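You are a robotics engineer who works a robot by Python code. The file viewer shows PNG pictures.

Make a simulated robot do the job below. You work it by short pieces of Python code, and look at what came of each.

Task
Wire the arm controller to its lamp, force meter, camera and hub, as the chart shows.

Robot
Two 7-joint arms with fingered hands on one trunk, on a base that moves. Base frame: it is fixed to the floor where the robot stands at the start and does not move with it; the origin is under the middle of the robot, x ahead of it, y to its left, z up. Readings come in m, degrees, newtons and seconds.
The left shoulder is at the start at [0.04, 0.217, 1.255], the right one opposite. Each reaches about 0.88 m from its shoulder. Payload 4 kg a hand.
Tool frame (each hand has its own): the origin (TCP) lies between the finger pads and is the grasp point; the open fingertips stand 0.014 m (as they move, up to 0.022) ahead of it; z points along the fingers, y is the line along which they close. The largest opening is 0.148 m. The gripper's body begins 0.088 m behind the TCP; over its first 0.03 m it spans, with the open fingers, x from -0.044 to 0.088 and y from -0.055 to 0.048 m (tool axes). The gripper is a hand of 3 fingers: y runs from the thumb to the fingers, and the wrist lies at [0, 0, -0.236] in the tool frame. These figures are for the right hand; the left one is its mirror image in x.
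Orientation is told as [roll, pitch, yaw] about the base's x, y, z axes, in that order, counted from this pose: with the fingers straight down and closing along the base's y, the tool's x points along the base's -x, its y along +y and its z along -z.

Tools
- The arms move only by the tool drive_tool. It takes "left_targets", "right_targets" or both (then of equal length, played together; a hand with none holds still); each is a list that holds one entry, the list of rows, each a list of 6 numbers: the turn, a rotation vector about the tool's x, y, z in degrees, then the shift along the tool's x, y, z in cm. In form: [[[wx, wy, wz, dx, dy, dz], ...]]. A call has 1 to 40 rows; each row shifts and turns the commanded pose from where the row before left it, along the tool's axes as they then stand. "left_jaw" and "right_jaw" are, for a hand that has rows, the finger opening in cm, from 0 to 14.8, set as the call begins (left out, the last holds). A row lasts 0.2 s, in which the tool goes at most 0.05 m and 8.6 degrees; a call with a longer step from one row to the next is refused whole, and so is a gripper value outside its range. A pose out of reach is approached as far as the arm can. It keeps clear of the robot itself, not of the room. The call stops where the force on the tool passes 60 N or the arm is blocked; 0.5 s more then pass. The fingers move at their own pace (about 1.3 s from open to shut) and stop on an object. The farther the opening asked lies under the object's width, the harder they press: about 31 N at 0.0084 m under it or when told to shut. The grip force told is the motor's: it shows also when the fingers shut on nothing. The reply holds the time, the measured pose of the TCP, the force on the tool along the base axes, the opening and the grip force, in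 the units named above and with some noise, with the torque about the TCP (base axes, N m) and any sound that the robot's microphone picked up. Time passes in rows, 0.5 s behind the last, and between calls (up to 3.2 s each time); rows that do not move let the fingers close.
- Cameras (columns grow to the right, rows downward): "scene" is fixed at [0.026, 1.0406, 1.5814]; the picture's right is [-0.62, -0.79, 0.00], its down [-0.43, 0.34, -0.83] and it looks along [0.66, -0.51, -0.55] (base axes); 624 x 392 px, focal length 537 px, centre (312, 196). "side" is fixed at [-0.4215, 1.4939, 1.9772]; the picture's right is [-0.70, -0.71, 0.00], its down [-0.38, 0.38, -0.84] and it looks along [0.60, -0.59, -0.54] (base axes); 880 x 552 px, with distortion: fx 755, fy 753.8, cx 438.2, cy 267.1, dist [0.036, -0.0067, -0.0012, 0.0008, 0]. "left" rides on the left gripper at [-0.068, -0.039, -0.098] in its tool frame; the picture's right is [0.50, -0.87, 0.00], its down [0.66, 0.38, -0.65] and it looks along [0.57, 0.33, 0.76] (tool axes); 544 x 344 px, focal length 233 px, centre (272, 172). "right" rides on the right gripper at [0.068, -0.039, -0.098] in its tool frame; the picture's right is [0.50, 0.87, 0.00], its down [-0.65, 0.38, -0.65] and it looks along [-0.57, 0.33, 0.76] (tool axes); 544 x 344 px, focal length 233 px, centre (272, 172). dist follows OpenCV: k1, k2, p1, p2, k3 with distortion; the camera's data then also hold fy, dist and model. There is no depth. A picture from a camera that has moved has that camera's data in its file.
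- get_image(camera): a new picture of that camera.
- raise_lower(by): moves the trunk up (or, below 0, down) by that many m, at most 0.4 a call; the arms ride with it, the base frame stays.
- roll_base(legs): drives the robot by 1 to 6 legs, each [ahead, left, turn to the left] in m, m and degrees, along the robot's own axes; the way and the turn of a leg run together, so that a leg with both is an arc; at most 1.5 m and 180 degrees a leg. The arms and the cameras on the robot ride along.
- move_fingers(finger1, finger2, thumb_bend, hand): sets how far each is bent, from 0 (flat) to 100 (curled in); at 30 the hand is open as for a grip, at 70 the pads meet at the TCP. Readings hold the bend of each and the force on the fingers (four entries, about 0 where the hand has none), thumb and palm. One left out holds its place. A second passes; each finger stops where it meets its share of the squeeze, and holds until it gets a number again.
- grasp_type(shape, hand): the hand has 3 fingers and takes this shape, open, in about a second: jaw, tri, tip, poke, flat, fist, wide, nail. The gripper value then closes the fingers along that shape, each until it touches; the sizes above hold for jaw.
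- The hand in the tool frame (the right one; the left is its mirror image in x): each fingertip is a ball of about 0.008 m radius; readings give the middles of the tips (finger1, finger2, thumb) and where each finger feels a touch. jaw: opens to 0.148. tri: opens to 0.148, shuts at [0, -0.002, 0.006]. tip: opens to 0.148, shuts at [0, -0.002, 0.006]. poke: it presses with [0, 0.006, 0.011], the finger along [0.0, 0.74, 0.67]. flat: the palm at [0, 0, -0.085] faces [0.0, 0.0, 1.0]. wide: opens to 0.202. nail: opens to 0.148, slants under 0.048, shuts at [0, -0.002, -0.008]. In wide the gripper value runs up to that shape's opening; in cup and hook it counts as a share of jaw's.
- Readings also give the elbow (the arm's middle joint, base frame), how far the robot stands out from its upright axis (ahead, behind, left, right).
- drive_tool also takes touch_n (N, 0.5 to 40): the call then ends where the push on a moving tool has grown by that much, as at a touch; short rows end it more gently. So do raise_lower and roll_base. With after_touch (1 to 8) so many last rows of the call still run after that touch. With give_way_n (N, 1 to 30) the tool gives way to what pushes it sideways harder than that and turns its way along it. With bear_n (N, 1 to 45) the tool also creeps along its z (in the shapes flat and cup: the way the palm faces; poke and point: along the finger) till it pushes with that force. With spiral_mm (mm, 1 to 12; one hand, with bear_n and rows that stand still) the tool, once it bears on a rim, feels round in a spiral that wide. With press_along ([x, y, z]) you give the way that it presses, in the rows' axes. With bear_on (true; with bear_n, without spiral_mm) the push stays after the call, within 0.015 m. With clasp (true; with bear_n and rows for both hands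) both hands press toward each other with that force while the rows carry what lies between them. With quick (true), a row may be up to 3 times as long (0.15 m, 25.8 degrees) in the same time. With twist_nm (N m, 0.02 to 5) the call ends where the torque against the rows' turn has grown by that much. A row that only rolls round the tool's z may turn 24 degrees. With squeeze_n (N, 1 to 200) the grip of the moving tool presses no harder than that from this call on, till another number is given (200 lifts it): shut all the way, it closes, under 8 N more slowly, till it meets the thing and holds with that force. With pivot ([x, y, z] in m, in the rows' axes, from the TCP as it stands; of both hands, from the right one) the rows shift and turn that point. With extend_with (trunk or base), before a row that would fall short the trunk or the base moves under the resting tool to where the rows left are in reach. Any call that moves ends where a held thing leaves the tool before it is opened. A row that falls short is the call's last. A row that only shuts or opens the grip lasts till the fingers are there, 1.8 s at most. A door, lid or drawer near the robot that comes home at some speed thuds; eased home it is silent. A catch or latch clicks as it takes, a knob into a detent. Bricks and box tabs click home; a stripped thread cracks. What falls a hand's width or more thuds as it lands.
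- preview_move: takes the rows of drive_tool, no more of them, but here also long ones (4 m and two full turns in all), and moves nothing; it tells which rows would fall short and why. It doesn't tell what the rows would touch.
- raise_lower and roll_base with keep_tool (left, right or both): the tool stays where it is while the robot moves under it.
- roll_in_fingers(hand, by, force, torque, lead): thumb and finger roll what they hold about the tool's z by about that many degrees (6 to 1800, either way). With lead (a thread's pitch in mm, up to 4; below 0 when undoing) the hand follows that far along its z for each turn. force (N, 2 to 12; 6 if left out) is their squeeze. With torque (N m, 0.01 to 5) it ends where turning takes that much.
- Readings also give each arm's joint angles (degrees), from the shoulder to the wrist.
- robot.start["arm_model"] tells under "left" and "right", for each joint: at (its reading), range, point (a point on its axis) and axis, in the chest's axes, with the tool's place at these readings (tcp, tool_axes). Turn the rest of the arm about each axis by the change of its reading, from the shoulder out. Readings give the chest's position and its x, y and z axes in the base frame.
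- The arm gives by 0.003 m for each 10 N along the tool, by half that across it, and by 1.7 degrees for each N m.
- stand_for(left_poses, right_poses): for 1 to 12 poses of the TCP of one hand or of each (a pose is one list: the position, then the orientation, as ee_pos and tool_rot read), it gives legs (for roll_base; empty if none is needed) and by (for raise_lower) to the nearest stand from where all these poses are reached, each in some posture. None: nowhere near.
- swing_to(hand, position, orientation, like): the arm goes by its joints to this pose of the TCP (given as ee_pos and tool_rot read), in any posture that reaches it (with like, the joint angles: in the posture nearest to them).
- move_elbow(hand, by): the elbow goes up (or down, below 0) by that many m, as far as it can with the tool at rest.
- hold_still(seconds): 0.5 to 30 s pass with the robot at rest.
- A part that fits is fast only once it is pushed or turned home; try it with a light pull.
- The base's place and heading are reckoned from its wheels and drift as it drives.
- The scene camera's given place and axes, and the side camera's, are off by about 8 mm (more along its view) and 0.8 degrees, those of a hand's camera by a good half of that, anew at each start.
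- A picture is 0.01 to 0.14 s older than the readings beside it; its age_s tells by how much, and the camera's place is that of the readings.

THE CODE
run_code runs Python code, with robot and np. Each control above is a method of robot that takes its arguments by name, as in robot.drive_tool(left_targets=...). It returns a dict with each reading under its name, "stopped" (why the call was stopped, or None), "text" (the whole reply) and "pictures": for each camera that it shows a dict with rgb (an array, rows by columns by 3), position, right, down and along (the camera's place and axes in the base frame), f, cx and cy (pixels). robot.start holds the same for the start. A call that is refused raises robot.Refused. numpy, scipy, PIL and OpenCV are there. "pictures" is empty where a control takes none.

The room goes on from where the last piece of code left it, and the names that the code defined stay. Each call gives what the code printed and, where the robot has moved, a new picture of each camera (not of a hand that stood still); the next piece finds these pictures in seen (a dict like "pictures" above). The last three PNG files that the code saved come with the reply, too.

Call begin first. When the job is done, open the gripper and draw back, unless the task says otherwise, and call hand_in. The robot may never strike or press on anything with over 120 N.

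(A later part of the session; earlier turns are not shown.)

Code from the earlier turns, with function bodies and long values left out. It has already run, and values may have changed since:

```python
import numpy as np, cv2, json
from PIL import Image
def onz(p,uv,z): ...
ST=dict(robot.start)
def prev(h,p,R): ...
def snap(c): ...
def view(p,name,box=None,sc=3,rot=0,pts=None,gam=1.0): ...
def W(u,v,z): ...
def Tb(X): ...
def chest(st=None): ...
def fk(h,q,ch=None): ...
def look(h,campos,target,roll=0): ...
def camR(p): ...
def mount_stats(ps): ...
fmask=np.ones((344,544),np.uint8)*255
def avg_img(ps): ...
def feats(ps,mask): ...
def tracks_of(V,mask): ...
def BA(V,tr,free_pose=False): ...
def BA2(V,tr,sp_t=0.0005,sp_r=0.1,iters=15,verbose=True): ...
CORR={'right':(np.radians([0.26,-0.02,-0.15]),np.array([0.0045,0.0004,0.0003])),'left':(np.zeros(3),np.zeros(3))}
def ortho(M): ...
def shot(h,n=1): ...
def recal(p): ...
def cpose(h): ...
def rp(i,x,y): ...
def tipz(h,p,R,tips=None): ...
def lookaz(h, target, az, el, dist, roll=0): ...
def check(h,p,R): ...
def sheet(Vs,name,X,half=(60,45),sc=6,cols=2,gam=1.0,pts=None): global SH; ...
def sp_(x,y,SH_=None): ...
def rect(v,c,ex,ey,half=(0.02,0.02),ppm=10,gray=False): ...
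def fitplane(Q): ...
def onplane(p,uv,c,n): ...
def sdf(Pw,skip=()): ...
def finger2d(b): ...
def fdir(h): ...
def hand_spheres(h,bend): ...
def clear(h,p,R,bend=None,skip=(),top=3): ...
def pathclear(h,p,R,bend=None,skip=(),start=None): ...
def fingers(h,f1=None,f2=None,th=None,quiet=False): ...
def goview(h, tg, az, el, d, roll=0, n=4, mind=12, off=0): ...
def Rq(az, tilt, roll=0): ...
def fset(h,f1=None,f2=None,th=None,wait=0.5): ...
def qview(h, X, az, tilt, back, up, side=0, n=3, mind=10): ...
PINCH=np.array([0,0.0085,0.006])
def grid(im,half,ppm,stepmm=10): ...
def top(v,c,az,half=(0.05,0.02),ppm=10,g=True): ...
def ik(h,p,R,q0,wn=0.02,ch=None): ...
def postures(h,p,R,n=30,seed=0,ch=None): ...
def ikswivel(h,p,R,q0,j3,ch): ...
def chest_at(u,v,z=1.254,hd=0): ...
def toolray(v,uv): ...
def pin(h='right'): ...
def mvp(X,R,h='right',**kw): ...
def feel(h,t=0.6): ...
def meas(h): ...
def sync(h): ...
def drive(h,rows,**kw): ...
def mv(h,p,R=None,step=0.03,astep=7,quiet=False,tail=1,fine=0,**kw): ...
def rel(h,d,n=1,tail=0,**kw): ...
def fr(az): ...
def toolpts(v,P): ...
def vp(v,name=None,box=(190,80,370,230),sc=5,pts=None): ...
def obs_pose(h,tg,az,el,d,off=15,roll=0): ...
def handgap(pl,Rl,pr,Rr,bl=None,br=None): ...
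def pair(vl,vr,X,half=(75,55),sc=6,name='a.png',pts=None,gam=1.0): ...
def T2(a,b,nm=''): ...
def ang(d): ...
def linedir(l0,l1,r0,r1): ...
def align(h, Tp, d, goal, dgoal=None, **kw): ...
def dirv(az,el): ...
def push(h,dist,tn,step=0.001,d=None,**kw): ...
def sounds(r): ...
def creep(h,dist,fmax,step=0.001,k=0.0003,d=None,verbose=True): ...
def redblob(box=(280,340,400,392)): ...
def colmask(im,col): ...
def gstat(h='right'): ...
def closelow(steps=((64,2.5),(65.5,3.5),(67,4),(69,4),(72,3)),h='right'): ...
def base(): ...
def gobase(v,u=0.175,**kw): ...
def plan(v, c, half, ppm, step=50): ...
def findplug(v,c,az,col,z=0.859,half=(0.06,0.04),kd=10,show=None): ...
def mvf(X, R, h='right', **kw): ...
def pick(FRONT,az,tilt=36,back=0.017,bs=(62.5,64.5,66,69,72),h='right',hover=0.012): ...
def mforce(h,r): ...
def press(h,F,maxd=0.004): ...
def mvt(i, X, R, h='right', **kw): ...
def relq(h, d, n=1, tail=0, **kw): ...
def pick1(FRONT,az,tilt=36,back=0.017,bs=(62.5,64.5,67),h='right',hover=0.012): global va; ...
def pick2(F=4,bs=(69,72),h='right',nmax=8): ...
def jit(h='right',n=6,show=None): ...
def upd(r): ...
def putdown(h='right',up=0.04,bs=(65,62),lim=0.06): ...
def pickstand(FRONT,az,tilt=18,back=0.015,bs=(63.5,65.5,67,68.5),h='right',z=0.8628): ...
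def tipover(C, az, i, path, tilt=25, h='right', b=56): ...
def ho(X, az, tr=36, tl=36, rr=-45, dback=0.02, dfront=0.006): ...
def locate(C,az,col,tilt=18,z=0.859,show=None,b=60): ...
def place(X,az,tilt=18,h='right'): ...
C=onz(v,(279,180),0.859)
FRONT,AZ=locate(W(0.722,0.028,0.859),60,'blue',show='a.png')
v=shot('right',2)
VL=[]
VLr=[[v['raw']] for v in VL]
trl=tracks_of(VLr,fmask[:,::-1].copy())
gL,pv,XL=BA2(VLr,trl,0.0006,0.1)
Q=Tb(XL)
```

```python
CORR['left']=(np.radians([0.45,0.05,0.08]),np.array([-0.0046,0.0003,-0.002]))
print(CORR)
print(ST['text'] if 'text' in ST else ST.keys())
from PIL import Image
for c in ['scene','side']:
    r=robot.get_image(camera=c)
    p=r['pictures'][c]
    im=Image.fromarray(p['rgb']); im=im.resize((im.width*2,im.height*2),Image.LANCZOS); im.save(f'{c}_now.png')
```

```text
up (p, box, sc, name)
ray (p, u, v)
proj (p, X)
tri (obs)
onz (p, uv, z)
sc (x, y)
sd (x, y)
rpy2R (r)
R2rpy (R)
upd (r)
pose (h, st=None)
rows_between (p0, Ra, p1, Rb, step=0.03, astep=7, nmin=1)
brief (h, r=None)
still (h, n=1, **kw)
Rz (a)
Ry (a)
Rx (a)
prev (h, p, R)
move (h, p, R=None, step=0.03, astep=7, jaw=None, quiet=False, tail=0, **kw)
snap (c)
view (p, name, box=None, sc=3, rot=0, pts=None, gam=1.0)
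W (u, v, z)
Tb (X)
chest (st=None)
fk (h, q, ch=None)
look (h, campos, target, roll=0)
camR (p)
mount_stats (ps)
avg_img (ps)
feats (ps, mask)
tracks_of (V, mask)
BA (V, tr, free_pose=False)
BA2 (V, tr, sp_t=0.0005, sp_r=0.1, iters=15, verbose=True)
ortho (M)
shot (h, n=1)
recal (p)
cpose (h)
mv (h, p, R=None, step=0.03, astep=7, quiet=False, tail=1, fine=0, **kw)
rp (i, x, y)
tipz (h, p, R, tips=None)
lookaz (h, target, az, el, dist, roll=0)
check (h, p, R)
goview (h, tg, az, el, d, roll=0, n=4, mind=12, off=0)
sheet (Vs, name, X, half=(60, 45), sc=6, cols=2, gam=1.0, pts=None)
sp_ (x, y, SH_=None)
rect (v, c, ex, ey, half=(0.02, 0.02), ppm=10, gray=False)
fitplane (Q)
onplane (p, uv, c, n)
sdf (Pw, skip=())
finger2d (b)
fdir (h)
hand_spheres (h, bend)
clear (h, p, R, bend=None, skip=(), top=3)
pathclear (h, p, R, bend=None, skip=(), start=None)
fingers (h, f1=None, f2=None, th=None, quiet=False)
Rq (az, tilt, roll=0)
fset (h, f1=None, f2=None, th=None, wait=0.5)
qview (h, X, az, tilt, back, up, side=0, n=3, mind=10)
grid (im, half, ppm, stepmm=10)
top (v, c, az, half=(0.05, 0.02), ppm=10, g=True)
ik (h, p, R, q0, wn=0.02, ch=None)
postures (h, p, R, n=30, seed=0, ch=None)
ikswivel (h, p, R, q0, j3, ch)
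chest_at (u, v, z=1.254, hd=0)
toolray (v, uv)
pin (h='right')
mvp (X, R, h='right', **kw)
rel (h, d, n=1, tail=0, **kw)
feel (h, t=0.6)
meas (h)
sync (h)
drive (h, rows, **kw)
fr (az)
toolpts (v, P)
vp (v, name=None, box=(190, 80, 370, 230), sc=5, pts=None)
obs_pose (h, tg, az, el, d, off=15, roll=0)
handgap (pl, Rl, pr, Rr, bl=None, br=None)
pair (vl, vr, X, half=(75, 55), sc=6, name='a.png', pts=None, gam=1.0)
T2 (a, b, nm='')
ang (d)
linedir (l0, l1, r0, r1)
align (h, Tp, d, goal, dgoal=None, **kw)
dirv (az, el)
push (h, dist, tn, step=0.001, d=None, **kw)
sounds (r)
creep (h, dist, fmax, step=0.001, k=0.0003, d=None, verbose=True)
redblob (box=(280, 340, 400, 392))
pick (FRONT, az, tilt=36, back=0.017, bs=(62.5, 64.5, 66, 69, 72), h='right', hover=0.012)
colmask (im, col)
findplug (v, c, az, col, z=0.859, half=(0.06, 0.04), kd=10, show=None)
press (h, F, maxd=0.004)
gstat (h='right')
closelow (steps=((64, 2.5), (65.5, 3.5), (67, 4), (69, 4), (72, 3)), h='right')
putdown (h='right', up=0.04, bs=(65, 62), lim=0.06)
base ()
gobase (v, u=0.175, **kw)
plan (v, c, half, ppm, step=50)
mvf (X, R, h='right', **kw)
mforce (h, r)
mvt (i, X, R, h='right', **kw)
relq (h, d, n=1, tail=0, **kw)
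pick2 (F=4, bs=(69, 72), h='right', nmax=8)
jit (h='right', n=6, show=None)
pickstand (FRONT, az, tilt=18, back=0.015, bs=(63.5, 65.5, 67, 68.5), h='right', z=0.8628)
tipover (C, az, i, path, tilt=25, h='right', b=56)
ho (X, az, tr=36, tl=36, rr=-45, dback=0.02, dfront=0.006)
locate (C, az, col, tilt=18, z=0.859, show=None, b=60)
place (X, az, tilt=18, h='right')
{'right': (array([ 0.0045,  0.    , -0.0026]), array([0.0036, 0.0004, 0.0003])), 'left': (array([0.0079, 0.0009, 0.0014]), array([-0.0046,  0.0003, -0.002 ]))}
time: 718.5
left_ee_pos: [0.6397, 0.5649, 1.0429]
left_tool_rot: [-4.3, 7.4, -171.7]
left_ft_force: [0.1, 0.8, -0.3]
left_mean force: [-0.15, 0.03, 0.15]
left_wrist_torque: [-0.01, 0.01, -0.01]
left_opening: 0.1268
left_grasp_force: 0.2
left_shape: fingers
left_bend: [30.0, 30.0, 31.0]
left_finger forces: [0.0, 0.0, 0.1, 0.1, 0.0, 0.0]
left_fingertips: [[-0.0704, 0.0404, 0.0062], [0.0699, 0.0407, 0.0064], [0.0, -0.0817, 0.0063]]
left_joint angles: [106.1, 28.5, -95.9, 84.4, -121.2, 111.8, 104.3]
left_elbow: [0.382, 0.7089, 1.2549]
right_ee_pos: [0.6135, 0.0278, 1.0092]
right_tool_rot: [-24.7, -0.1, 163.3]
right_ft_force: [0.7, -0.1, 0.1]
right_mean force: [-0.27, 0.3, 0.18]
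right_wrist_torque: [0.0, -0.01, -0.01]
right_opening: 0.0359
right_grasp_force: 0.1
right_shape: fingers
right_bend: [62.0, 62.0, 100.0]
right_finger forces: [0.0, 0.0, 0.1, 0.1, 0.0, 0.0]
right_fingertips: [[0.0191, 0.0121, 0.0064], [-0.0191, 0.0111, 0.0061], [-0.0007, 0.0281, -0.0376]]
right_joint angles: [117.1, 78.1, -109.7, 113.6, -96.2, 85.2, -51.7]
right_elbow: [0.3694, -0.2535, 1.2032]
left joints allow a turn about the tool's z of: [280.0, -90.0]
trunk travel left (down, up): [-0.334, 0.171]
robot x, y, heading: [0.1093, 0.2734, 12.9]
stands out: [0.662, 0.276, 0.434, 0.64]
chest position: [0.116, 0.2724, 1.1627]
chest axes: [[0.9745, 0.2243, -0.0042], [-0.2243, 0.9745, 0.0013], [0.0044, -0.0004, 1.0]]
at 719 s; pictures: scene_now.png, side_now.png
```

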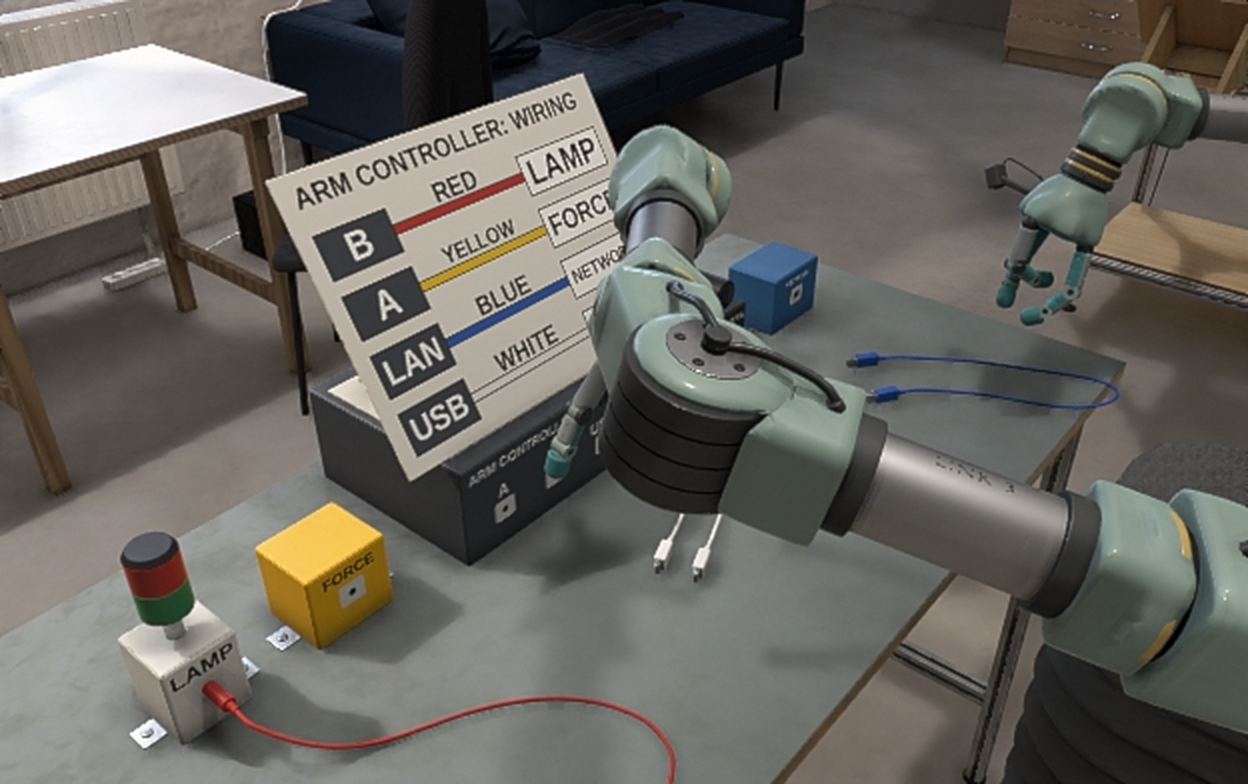

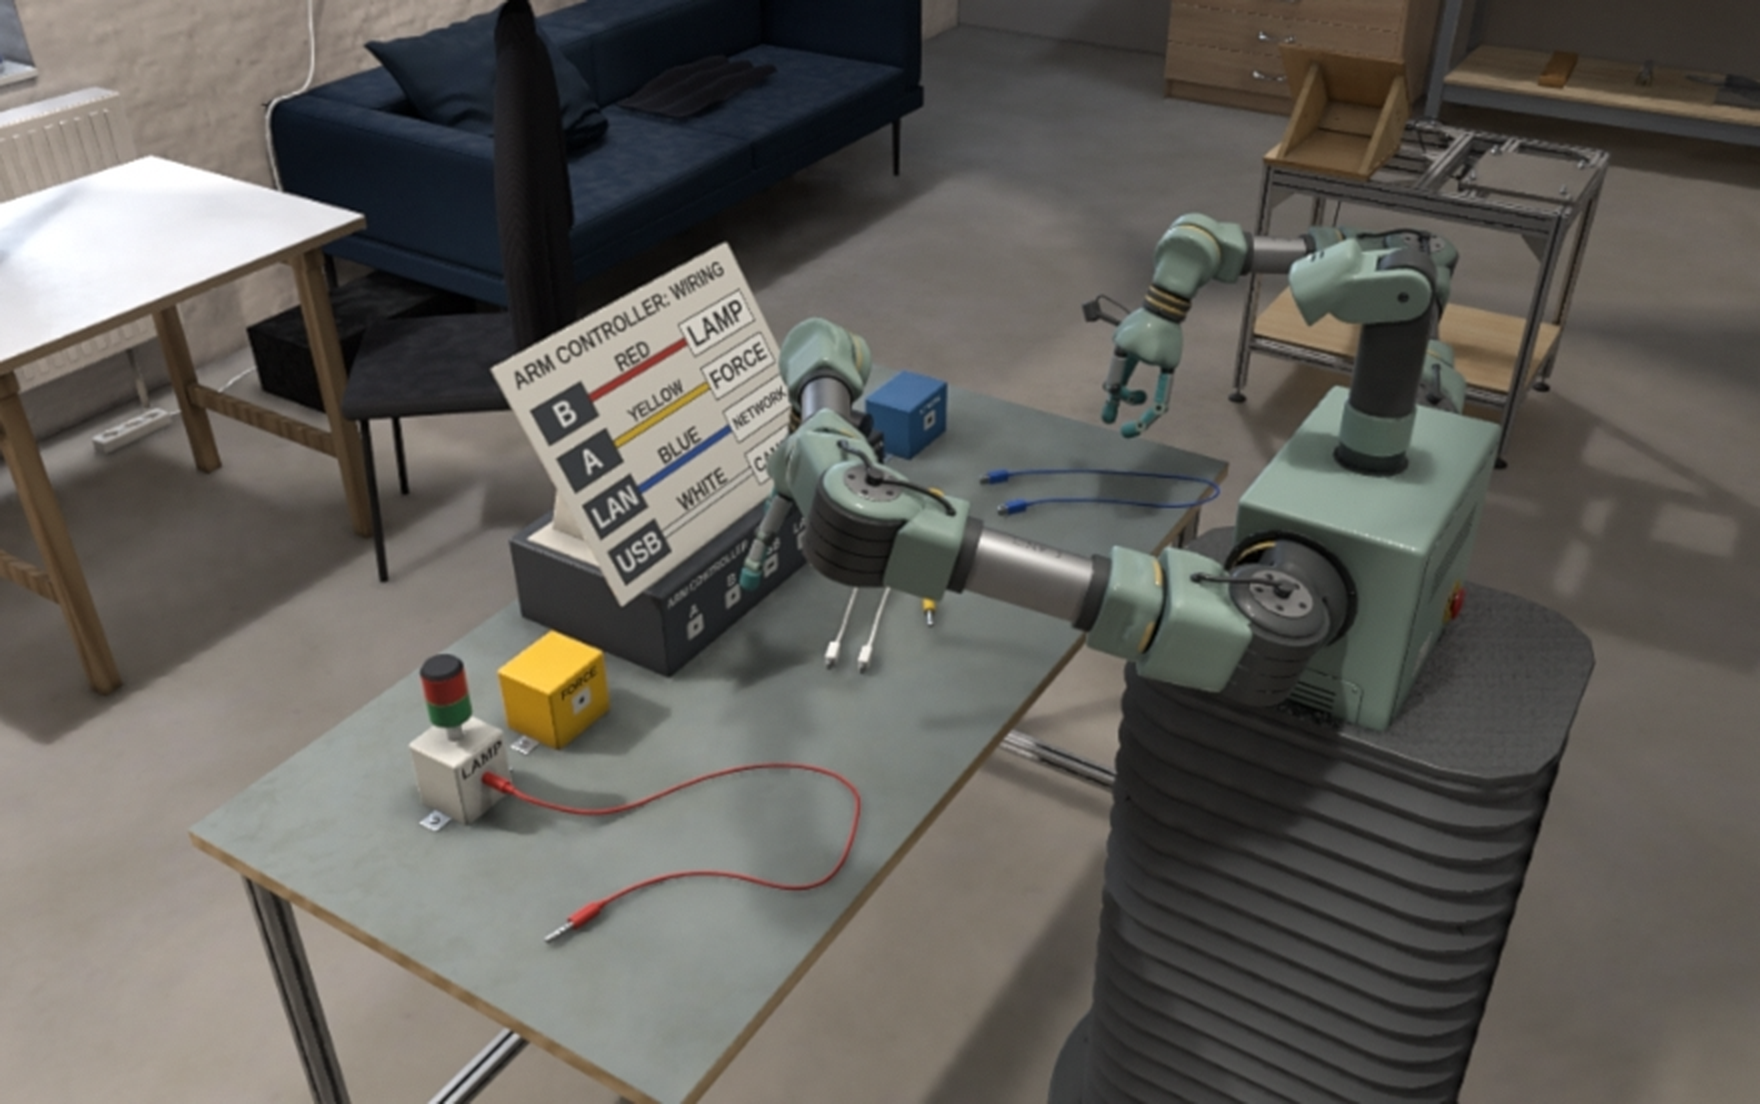

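```python
def pick1(FRONT,az,tilt=36,back=0.017,bs=(63.5,64.5,65.5,66,67),h='right',hover=0.012):
    R=Rq(az,tilt);G=FRONT-fr(az)[:,0]*back;G[2]=0.859
    fingers(h,bs[0],bs[0],quiet=True)
    mvf(G+[0,0,0.026],R,h,quiet=True);mvf(G+[0,0,hover],R,h,step=0.006,quiet=True)
    r=relq(h,[0,0,-0.016],14,touch_n=1.8);z0=Tb(pin(h)[0])[2];print('touch',Tb(pin(h)[0]),bool(r['stopped']),end='');gstat(h)
    if z0>0.8645 or not r['stopped']: print('unexpected height');return False
    up=0.0022-0.003*np.sin(np.radians(tilt));relq(h,[0,0,max(up,0.001)],1,tail=1);global va;va=shot(h,2)
    for b in bs[1:]: fingers(h,b,b,quiet=True);print(b,feel(h,0.5).round(1),end='');gstat(h)
    return True
def putdown(h='right',up=0.04,bs=(65,62),lim=0.06):
    r=relq(h,[0,0,-lim],30,touch_n=1.5);print('down',Tb(pin(h)[0]),r['stopped'],end='');gstat(h)
    relq(h,[0,0,0.003],1)
    for b in bs:
        fingers(h,b,b,quiet=True);relq(h,[0,0,0.001],1)
    if up: relq(h,[0,0,up],4,tail=1)
def vp(v,name=None,box=None,sc=5,pts=None):
    if box is None: box=(190,80,370,230) if v['h']=='right' else (174,80,354,230)
    return np.array(view(v,name,box=box,sc=sc,pts=pts))
def pickstand(FRONT,az,tilt=18,back=0.015,bs=(63.5,65.5,67,68.5),h='right',z=0.8628):
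    R=Rq(az,tilt);G=FRONT-fr(az)[:,0]*back;G[2]=z
    fingers(h,bs[0],bs[0],quiet=True)
    mvf(G+[0,0,0.024],R,h,quiet=True);mvf(G+[0,0,0.01],R,h,step=0.006,quiet=True);mvf(G,R,h,step=0.002,quiet=True,touch_n=2.2)
    print(Tb(pin(h)[0]),end='');gstat(h);va=shot(h,2)
    for b in bs[1:]:
        fingers(h,b,b,quiet=True);print(b,end='');gstat(h)
        if min(ST[h+'_finger forces'][:2])>2.5: break
    relq(h,[0,0,0.012],4,tail=1);print('lifted',end='');gstat(h)
    Image.fromarray(np.hstack([vp(va),vp(shot(h,2))])).save('pick.png')
    return min(ST[h+'_finger forces'][:2])>1.5
vl=shot('left',3);vr=shot('right',3)
a=plan(vl,W(0.72,0.15,0.855),(0.45,0.22),2);b=plan(vr,W(0.72,0.15,0.855),(0.45,0.22),2)
Image.fromarray(np.vstack([a,b])).save('a.png')
print(Tb(pin('left')[0]),Tb(pin()[0]))
```

```text
[0.7536 0.3916 1.0339] [ 0.6013 -0.1202  1.0002]
at 719 s; pictures: a.png
```

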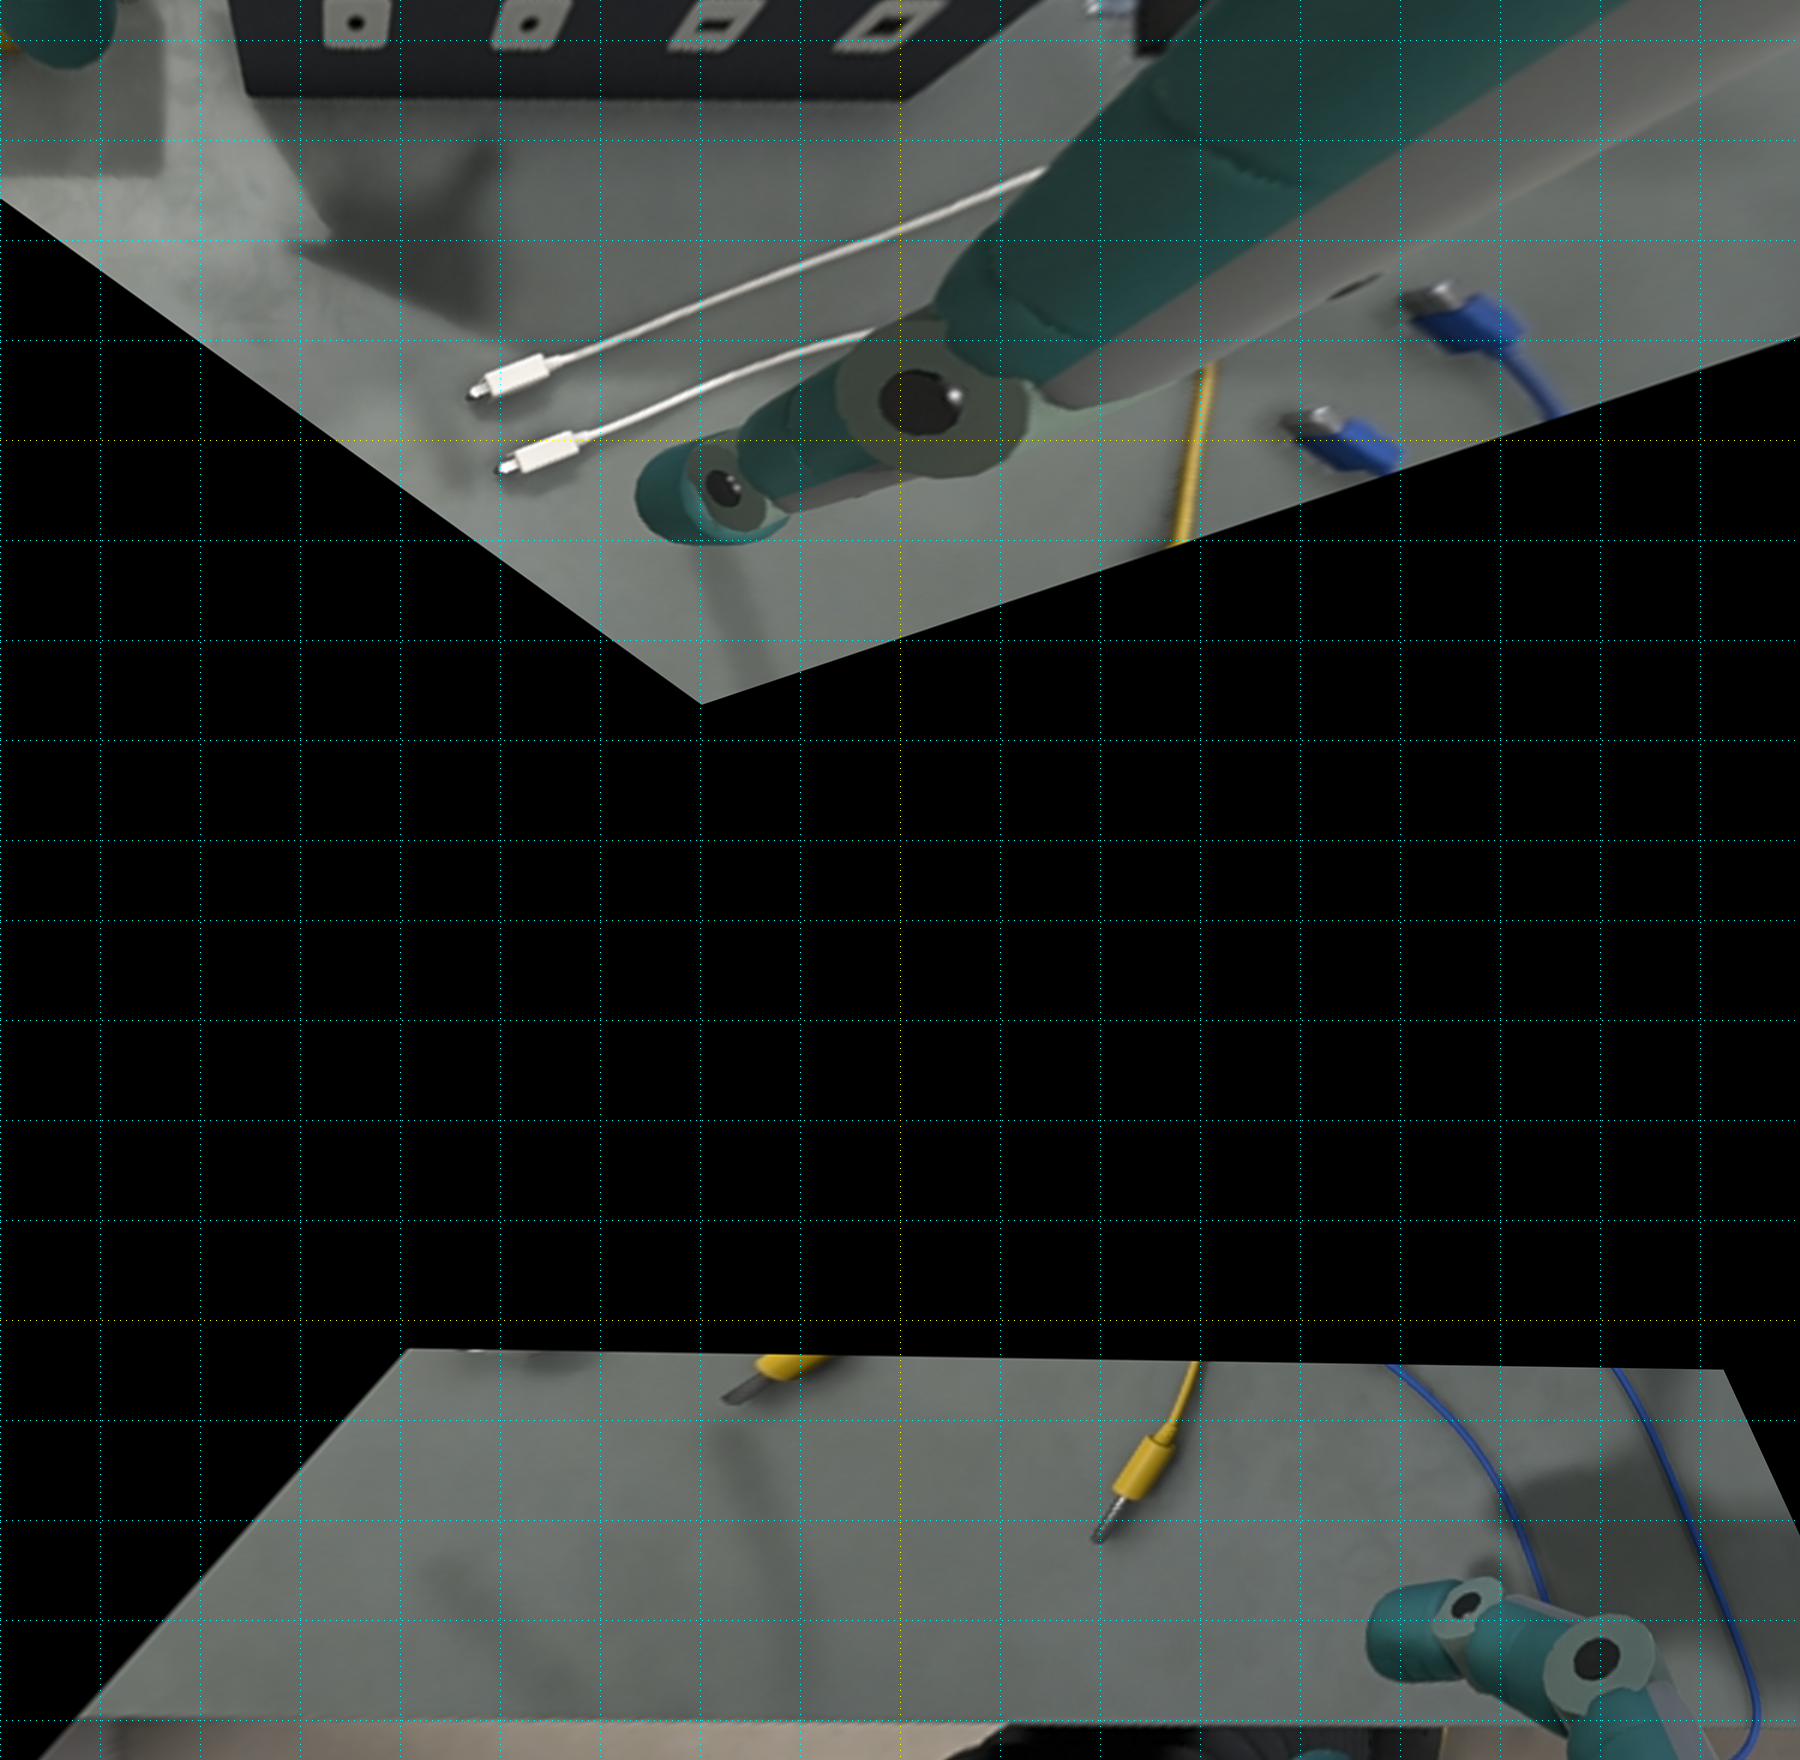

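```python
fset('left',60,60,100,2.5)
Y1=W(0.70,0.20,0.859)
R=Rq(-58,25);X=Y1+fr(-58)@[-0.015,0.0,0.06]
print(check('left',X-R@PINCH,R),pathclear('left',X-R@PINCH,R),handgap(X-R@PINCH,R,*cpose('right')))
X0=W(0.70,0.30,1.0)
print(pathclear('left',X0-R@PINCH,R))
mvf(X0,R,'left');mvf(X,R,'left')
v=shot('left',3)
Image.fromarray(plan(v,W(0.74,0.1,0.855),(0.3,0.17),3)).save('a.png')
o=findplug(v,Y1,122,'yellow',show='b.png')
print(ST['left_joint angles'])
```

```text
left bend [60.0, 60.0, 100.0] ff [0.0, 0.0, 0.1, 0.0, 0.1, 0.0] gf 0.0 tips [[-23.3, 13.1, 6.0], [23.3, 13.2, 6.4], [0.4, 29.8, -38.5]] F [-0.   0.  -0.1]
every row is in reach ('table/f1', 58.0) 309
('ctrl/f2', 129.5)
left t 727.4 uvz [0.7034 0.2949 1.009 ] F [ 0.3 -0.2 -0.8] err mm [ 0.7 -0.7 -0. ] deg [-0.   0.   0.2] stop None
left t 729.0 uvz [0.6932 0.207  0.9276] F [ 0.5 -0.3  0.4] err mm [-1.6 -1.3 -0.4] deg [-0.   0.   0.2] stop None
plug front [0.6967 0.2047 0.859 ] az 123.5 width 14.0..15.0 len 30.0
[93.9, 21.9, -99.2, 103.0, -118.8, 69.2, 8.3]
at 729 s; pictures: scene, left, side, a.png, b.png
```

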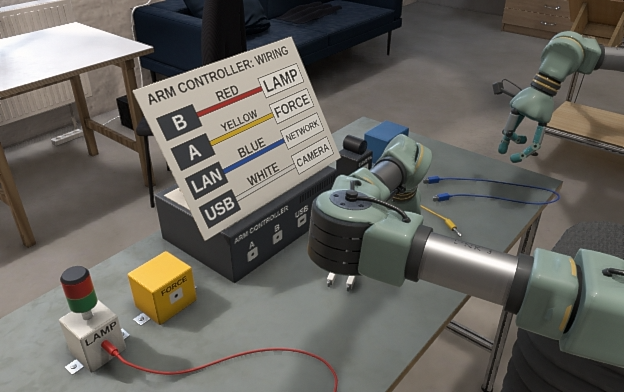

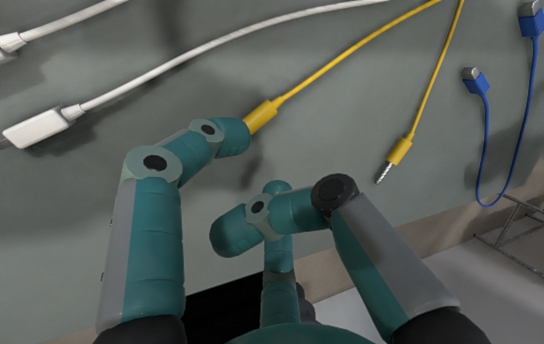

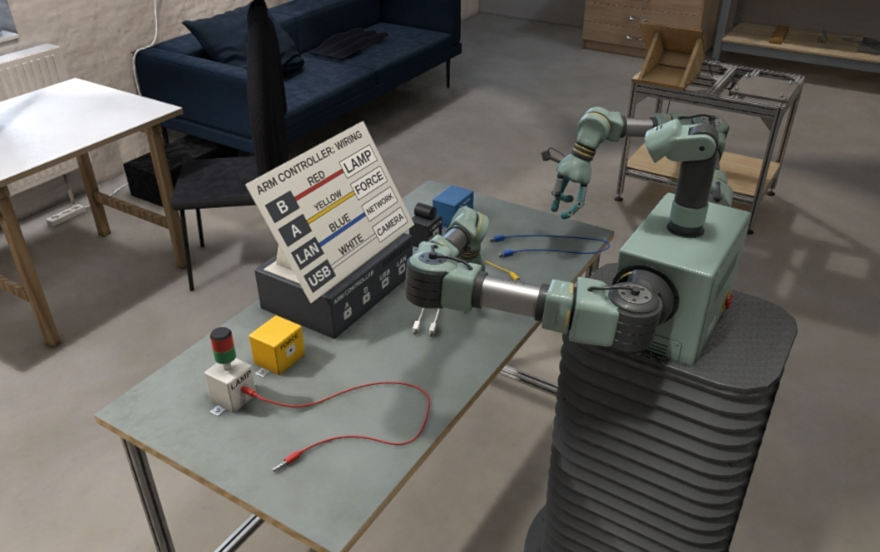

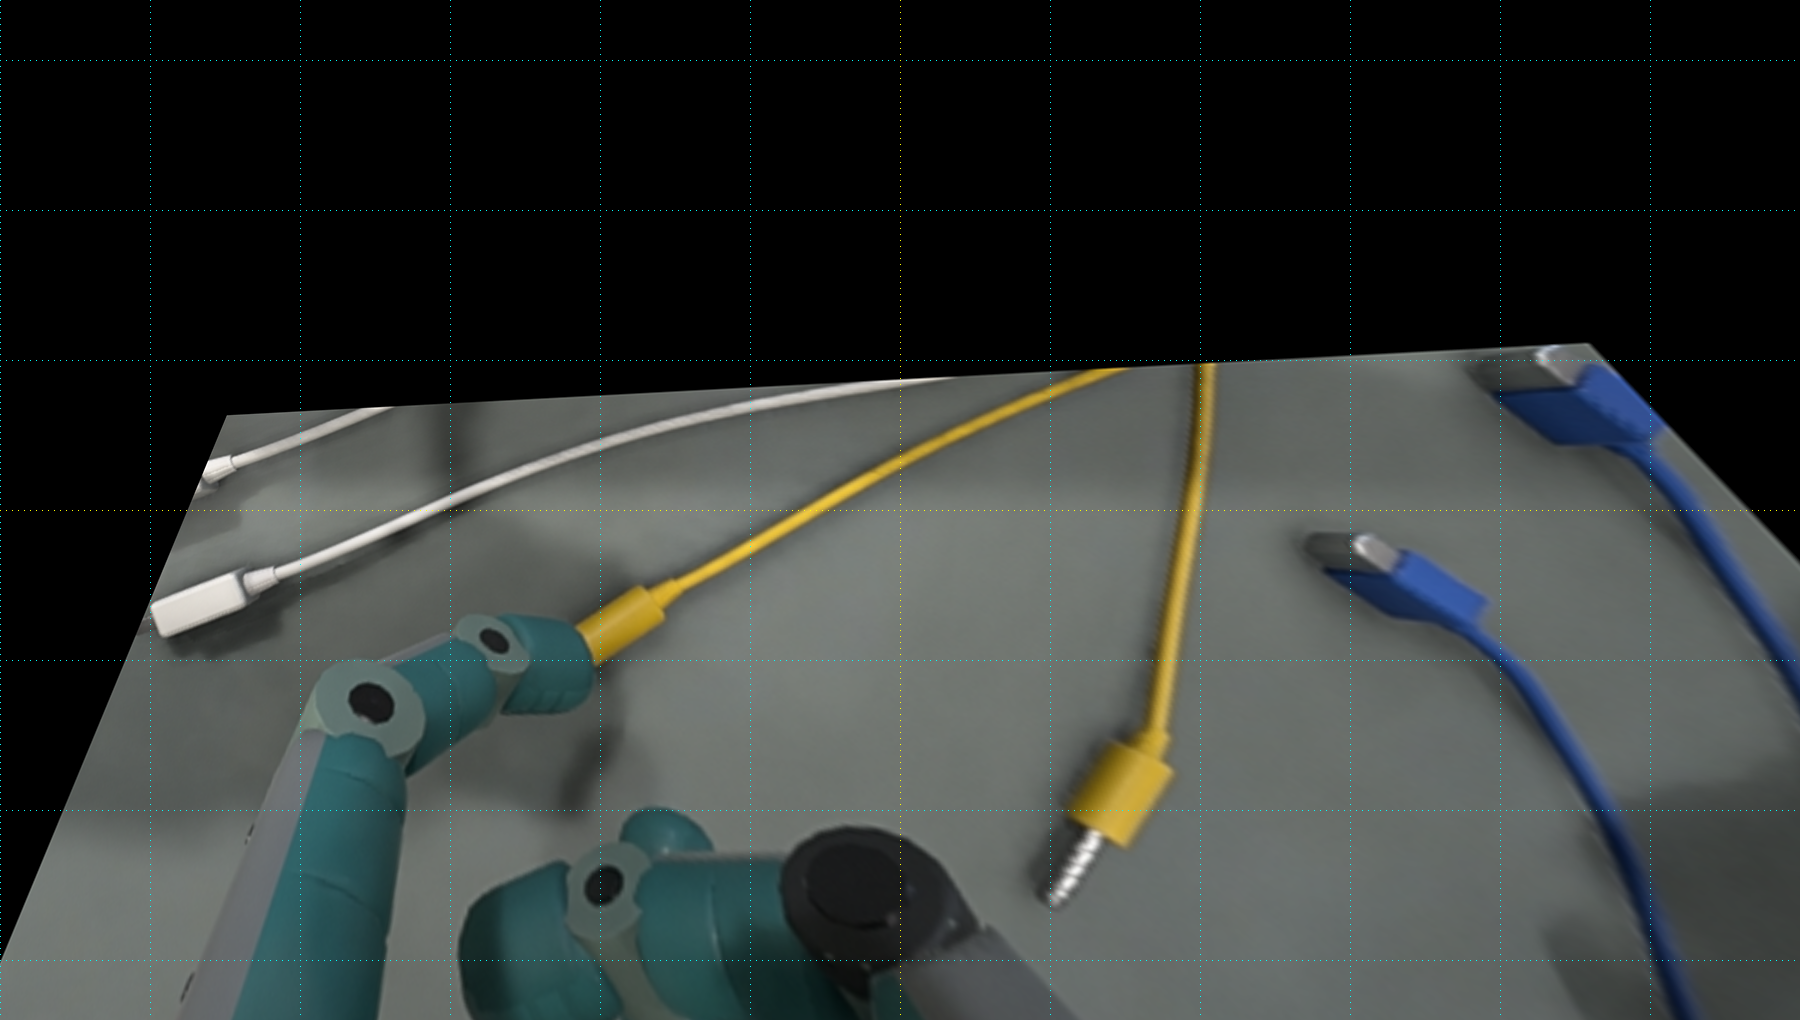

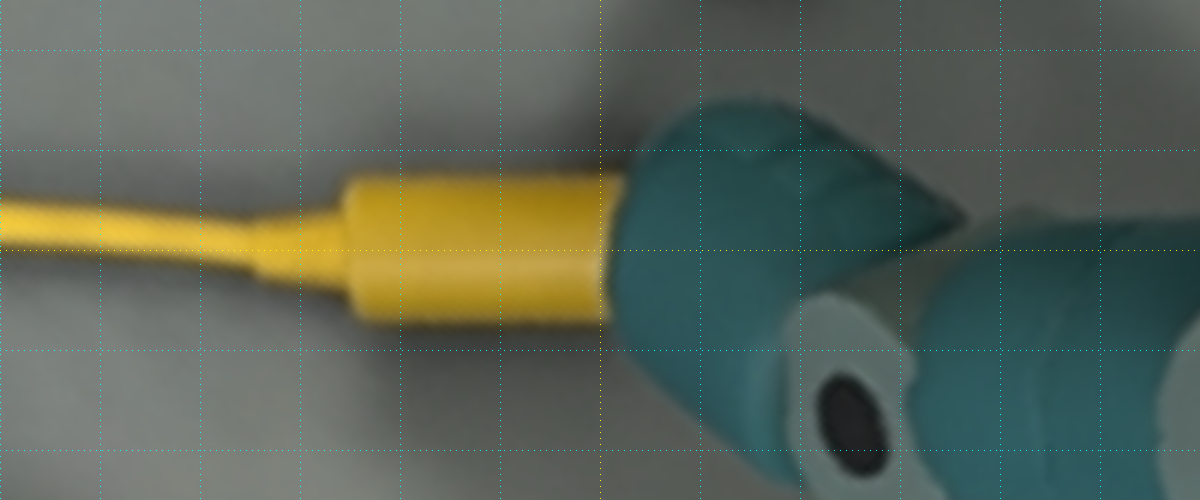

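```python
def locate(C,az,col,tilt=18,z=0.859,show=None,b=60,h='right'):
    fingers(h,b,b,quiet=True);m=1 if h=='right' else -1
    mvf(np.array([C[0],C[1],0.859])+fr(az)@[-0.028,-0.005*m,0.034],Rq(az,tilt),h,quiet=True)
    return findplug(shot(h,2),C,az,col,z=z,show=show)
C=o[0]-fr(123.5)[:,0]*0.012
oL=locate(C,-56.5,'yellow',25,show='b.png',h='left')
# right hand over y2
Y2=W(0.645,0.027,0.859)
R=Rq(148,36);X=Y2+fr(148)@[-0.043,-0.005,0.034]
p=X-R@PINCH
print(check('right',p,R),pathclear('right',p,R),handgap(*cpose('left'),p,R),clear('right',p,R))
q,e=ik('right',p,R,ST['right_joint angles']);print(q.round(),e,Tb(fk('right',q)[2]))
```

```text
plug front [0.7122 0.1811 0.859 ] az -56.9 width 14.8..15.8 len 33.2
every row is in reach ('table/f1', 32.3) 137 [('table/f1', 32.3), ('table/f2', 32.3), ('table/th', 62.7)]
[  92.   29. -113.   55.  -86.  118. -168.] 5.04708385796423e-05 [[ 0.2087  0.0863  1.1645]
 [ 0.208   0.0162  1.1643]
 [ 0.3033 -0.0377  1.168 ]
 [ 0.5398 -0.1394  1.1653]
 [ 0.6315 -0.1327  1.1473]
 [ 0.7988 -0.0631  1.0936]
 [ 0.7713 -0.0461  1.0491]]
at 731 s; pictures: scene, left, side, b.png
```

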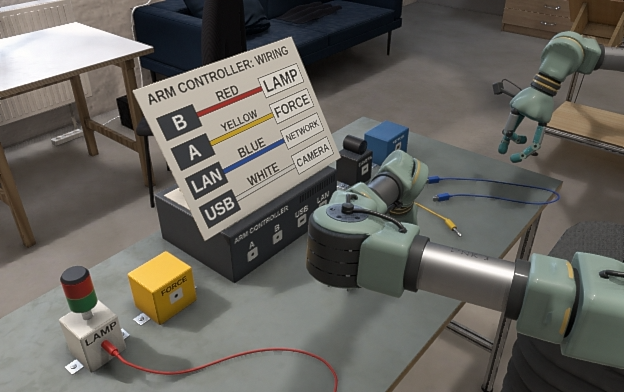

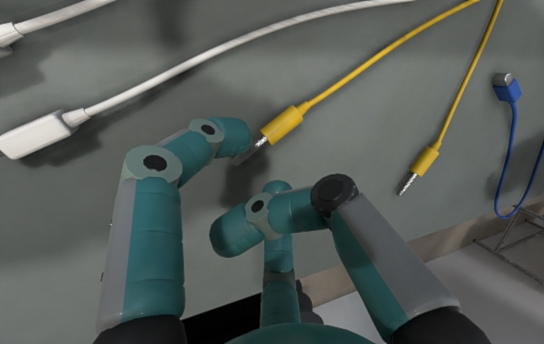

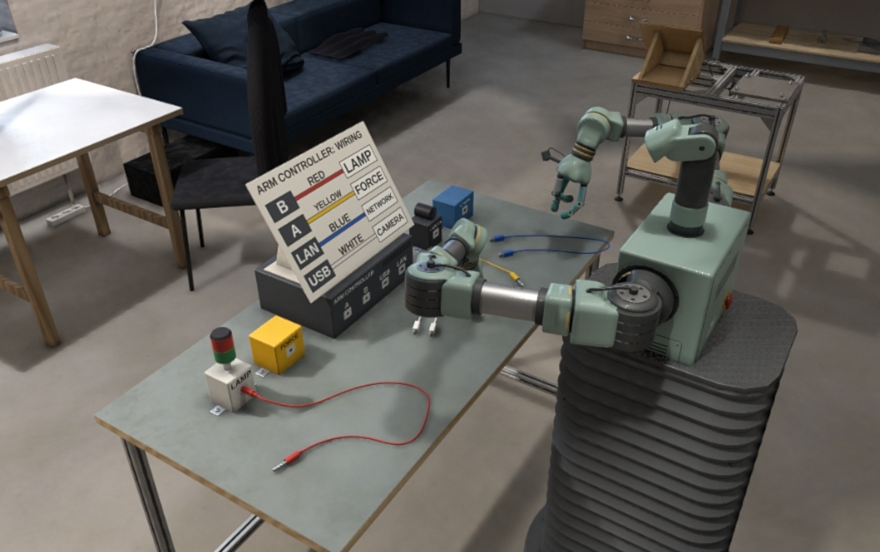

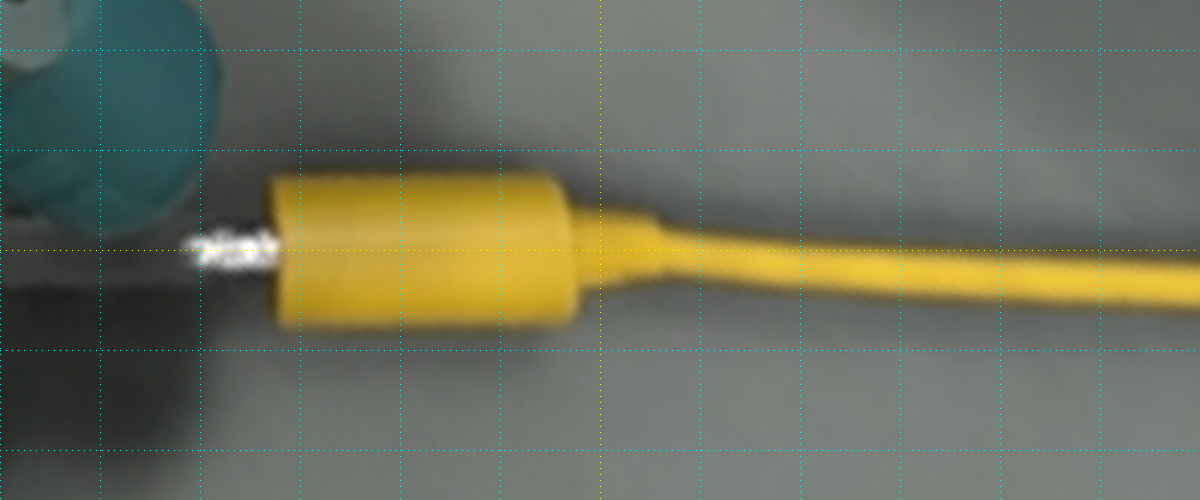

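```python
ok=pick1(oL[0],oL[1],32,back=0.0175,h='left')
if ok and min(ST['left_finger forces'][:2])>1: print(pick2(3,bs=(),h='left'))
```

```text
touch [0.7047 0.1943 0.8599] True  ff [0.7, 0.5] tips [[-17.9, 10.3, 5.0], [18.6, 10.0, 6.2]] contact dz mm [-10.   -9.6]
[notice]64.5 [-0.2  0.  -0.2]  ff [0.0, 0.0] tips [[-16.0, 8.4, 6.9], [17.1, 9.1, 6.0]] 
65.5 [-0.4 -0.  -0.1]  ff [0.0, 0.0] tips [[-15.2, 8.1, 5.7], [16.3, 8.3, 5.9]] 
66 [0.  0.5 0.1]  ff [0.2, 0.1] tips [[-14.2, 8.1, 6.5], [12.7, 7.4, 5.7]] 
67 [-0.1 -0.4  0.5]  ff [2.6, 2.9] tips [[-10.9, 6.2, 4.6], [12.3, 7.9, 5.9]] contact dz mm [-3.  -2.2]
Fz 1.8  ff [3.0, 3.8] tips [[-10.7, 5.4, 5.4], [11.0, 6.1, 5.0]] contact dz mm [-2.7 -3.5]
Fz 1.9  ff [3.1, 3.6] tips [[-10.7, 5.4, 5.4], [11.0, 6.1, 5.0]] contact dz mm [-3.  -2.4]
Fz 3.1  ff [3.3, 5.5] tips [[-10.8, 6.7, 5.3], [13.3, 7.8, 8.4]] contact dz mm [-1.1 -5.1]
[notice]lifted  ff [0.0, 0.0] tips [[-11.8, 6.0, 6.2], [12.7, 6.8, 5.6]] 
False
at 751 s; pictures: scene, left, side, pick.png
```

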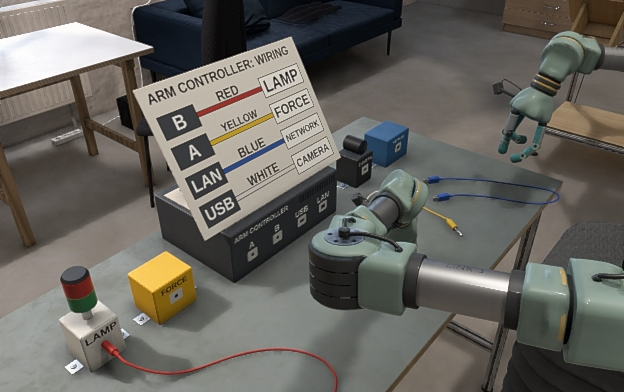

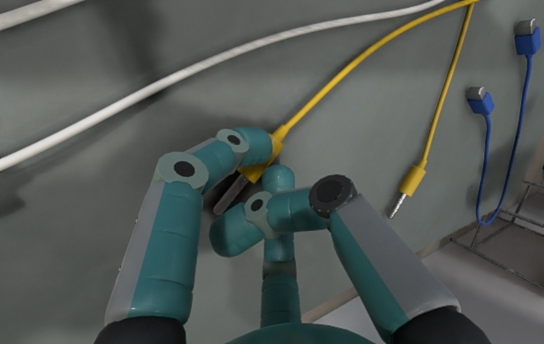

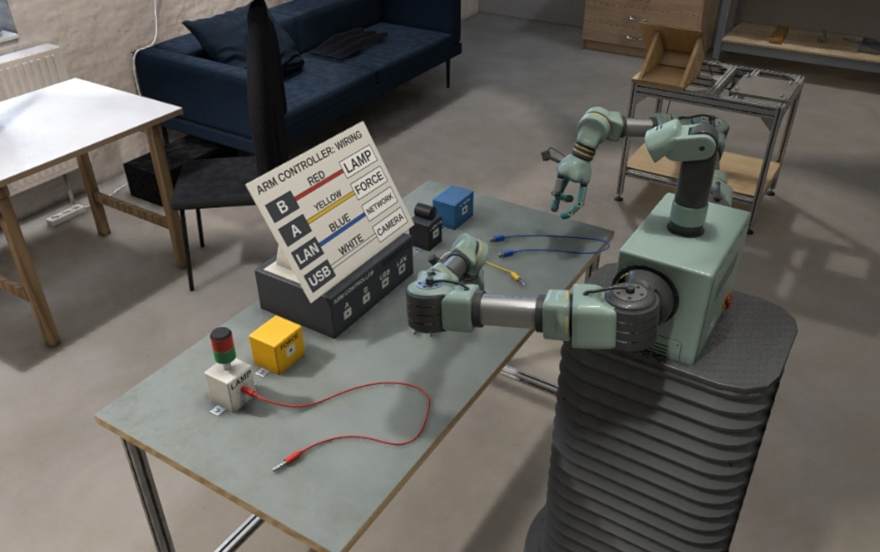

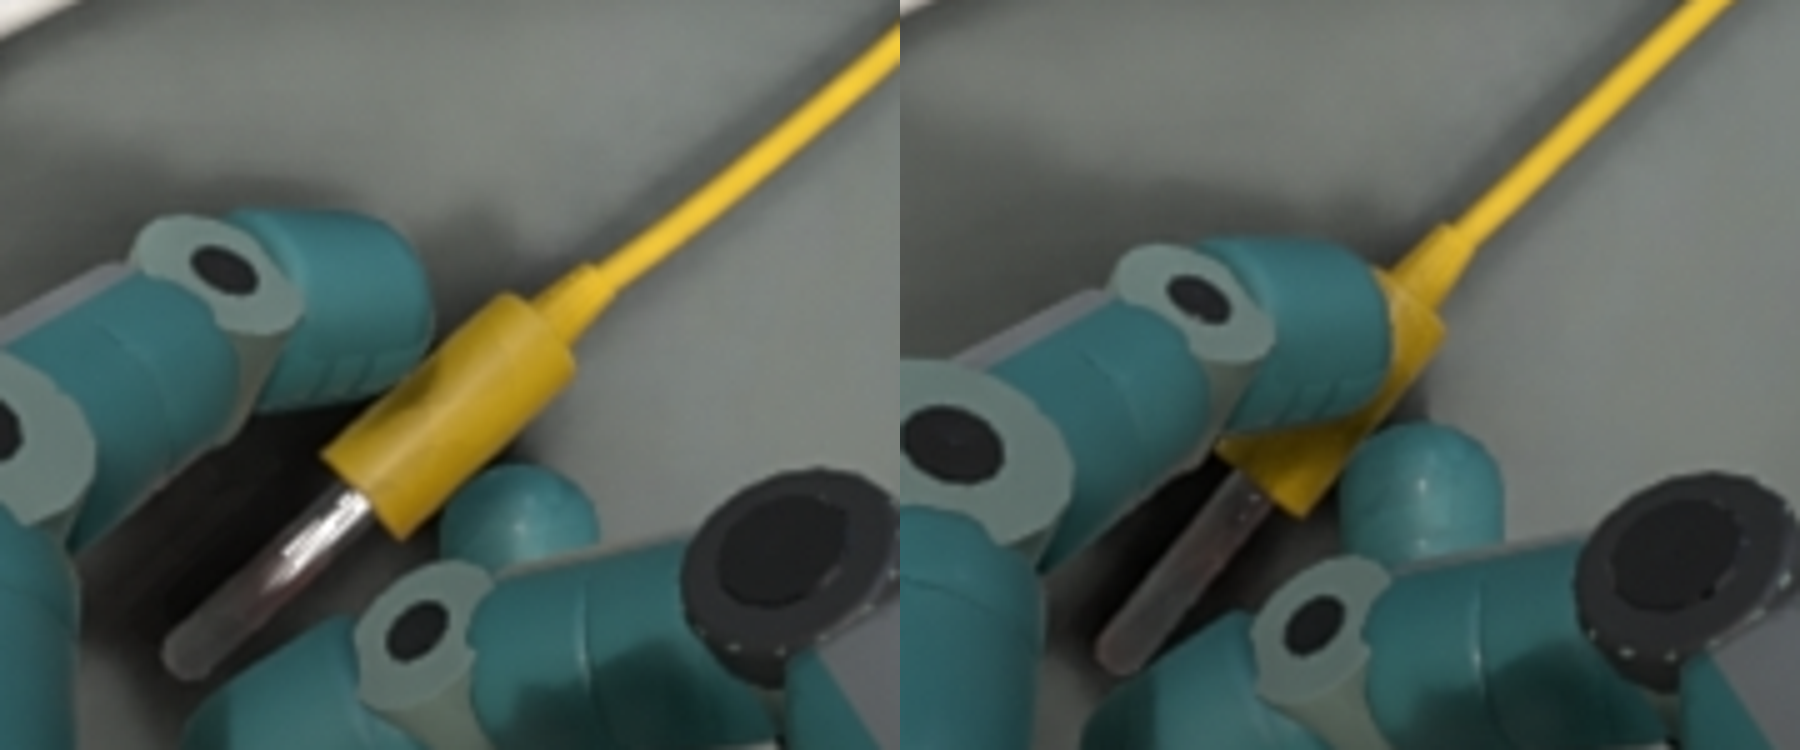

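```python
relq('left',[0,0,0.02],3,tail=1)
oL=locate(oL[0]-fr(-57)[:,0]*0.017,-52,'yellow',25,show='b.png',h='left')
relq('left',[0,0,0.04],3,tail=1)
C=oL[0]-fr(oL[1])[:,0]*0.0175
Rn=Rq(oL[1]+90,0)
p=np.array([C[0],C[1],0.93])
print(check('left',p,Rn),pathclear('left',p,Rn),clear('left',p,Rn,bend=[30,30,30]))
mv('left',p,Rn)
r=upd(robot.grasp_type(shape='nail',hand='left'));print(r['left_fingertips'],r['left_opening'])
r=drive('left',[[0]*6]*8,left_jaw=2.4);print(r['left_fingertips'],r['left_opening'],r['left_bend'],ST['left_joint angles'])
v=shot('left',2);vp(v,'a.png',box=(150,60,400,260),sc=4)
```

```text
plug front [0.7147 0.1817 0.859 ] az -46.7 width 15.0..16.0 len 33.5
every row is in reach ('table/f1', 65.0) [('table/f1', 65.0), ('table/f2', 65.0), ('table/th', 65.0)]
left t 759.5 uvz [0.7028 0.1952 0.9301] F [-0.  -0.2  0. ] err mm [0.1 0.8 0.1] deg [ 0.2 -0.1 -0.1] stop None
[[-0.068, 0.0385, 0.0075], [0.0682, 0.04, 0.0055], [0.0001, -0.0761, 0.0081]] 0.1375
[[-0.0173, 0.0099, -0.008], [0.0174, 0.0103, -0.0071], [0.0008, -0.021, -0.0082]] 0.0234 [69.0, 69.0, 57.0] [92.8, 4.5, -93.7, 75.5, -120.2, 105.5, 81.3]
at 764 s; pictures: scene, left, side, b.png, a.png
```

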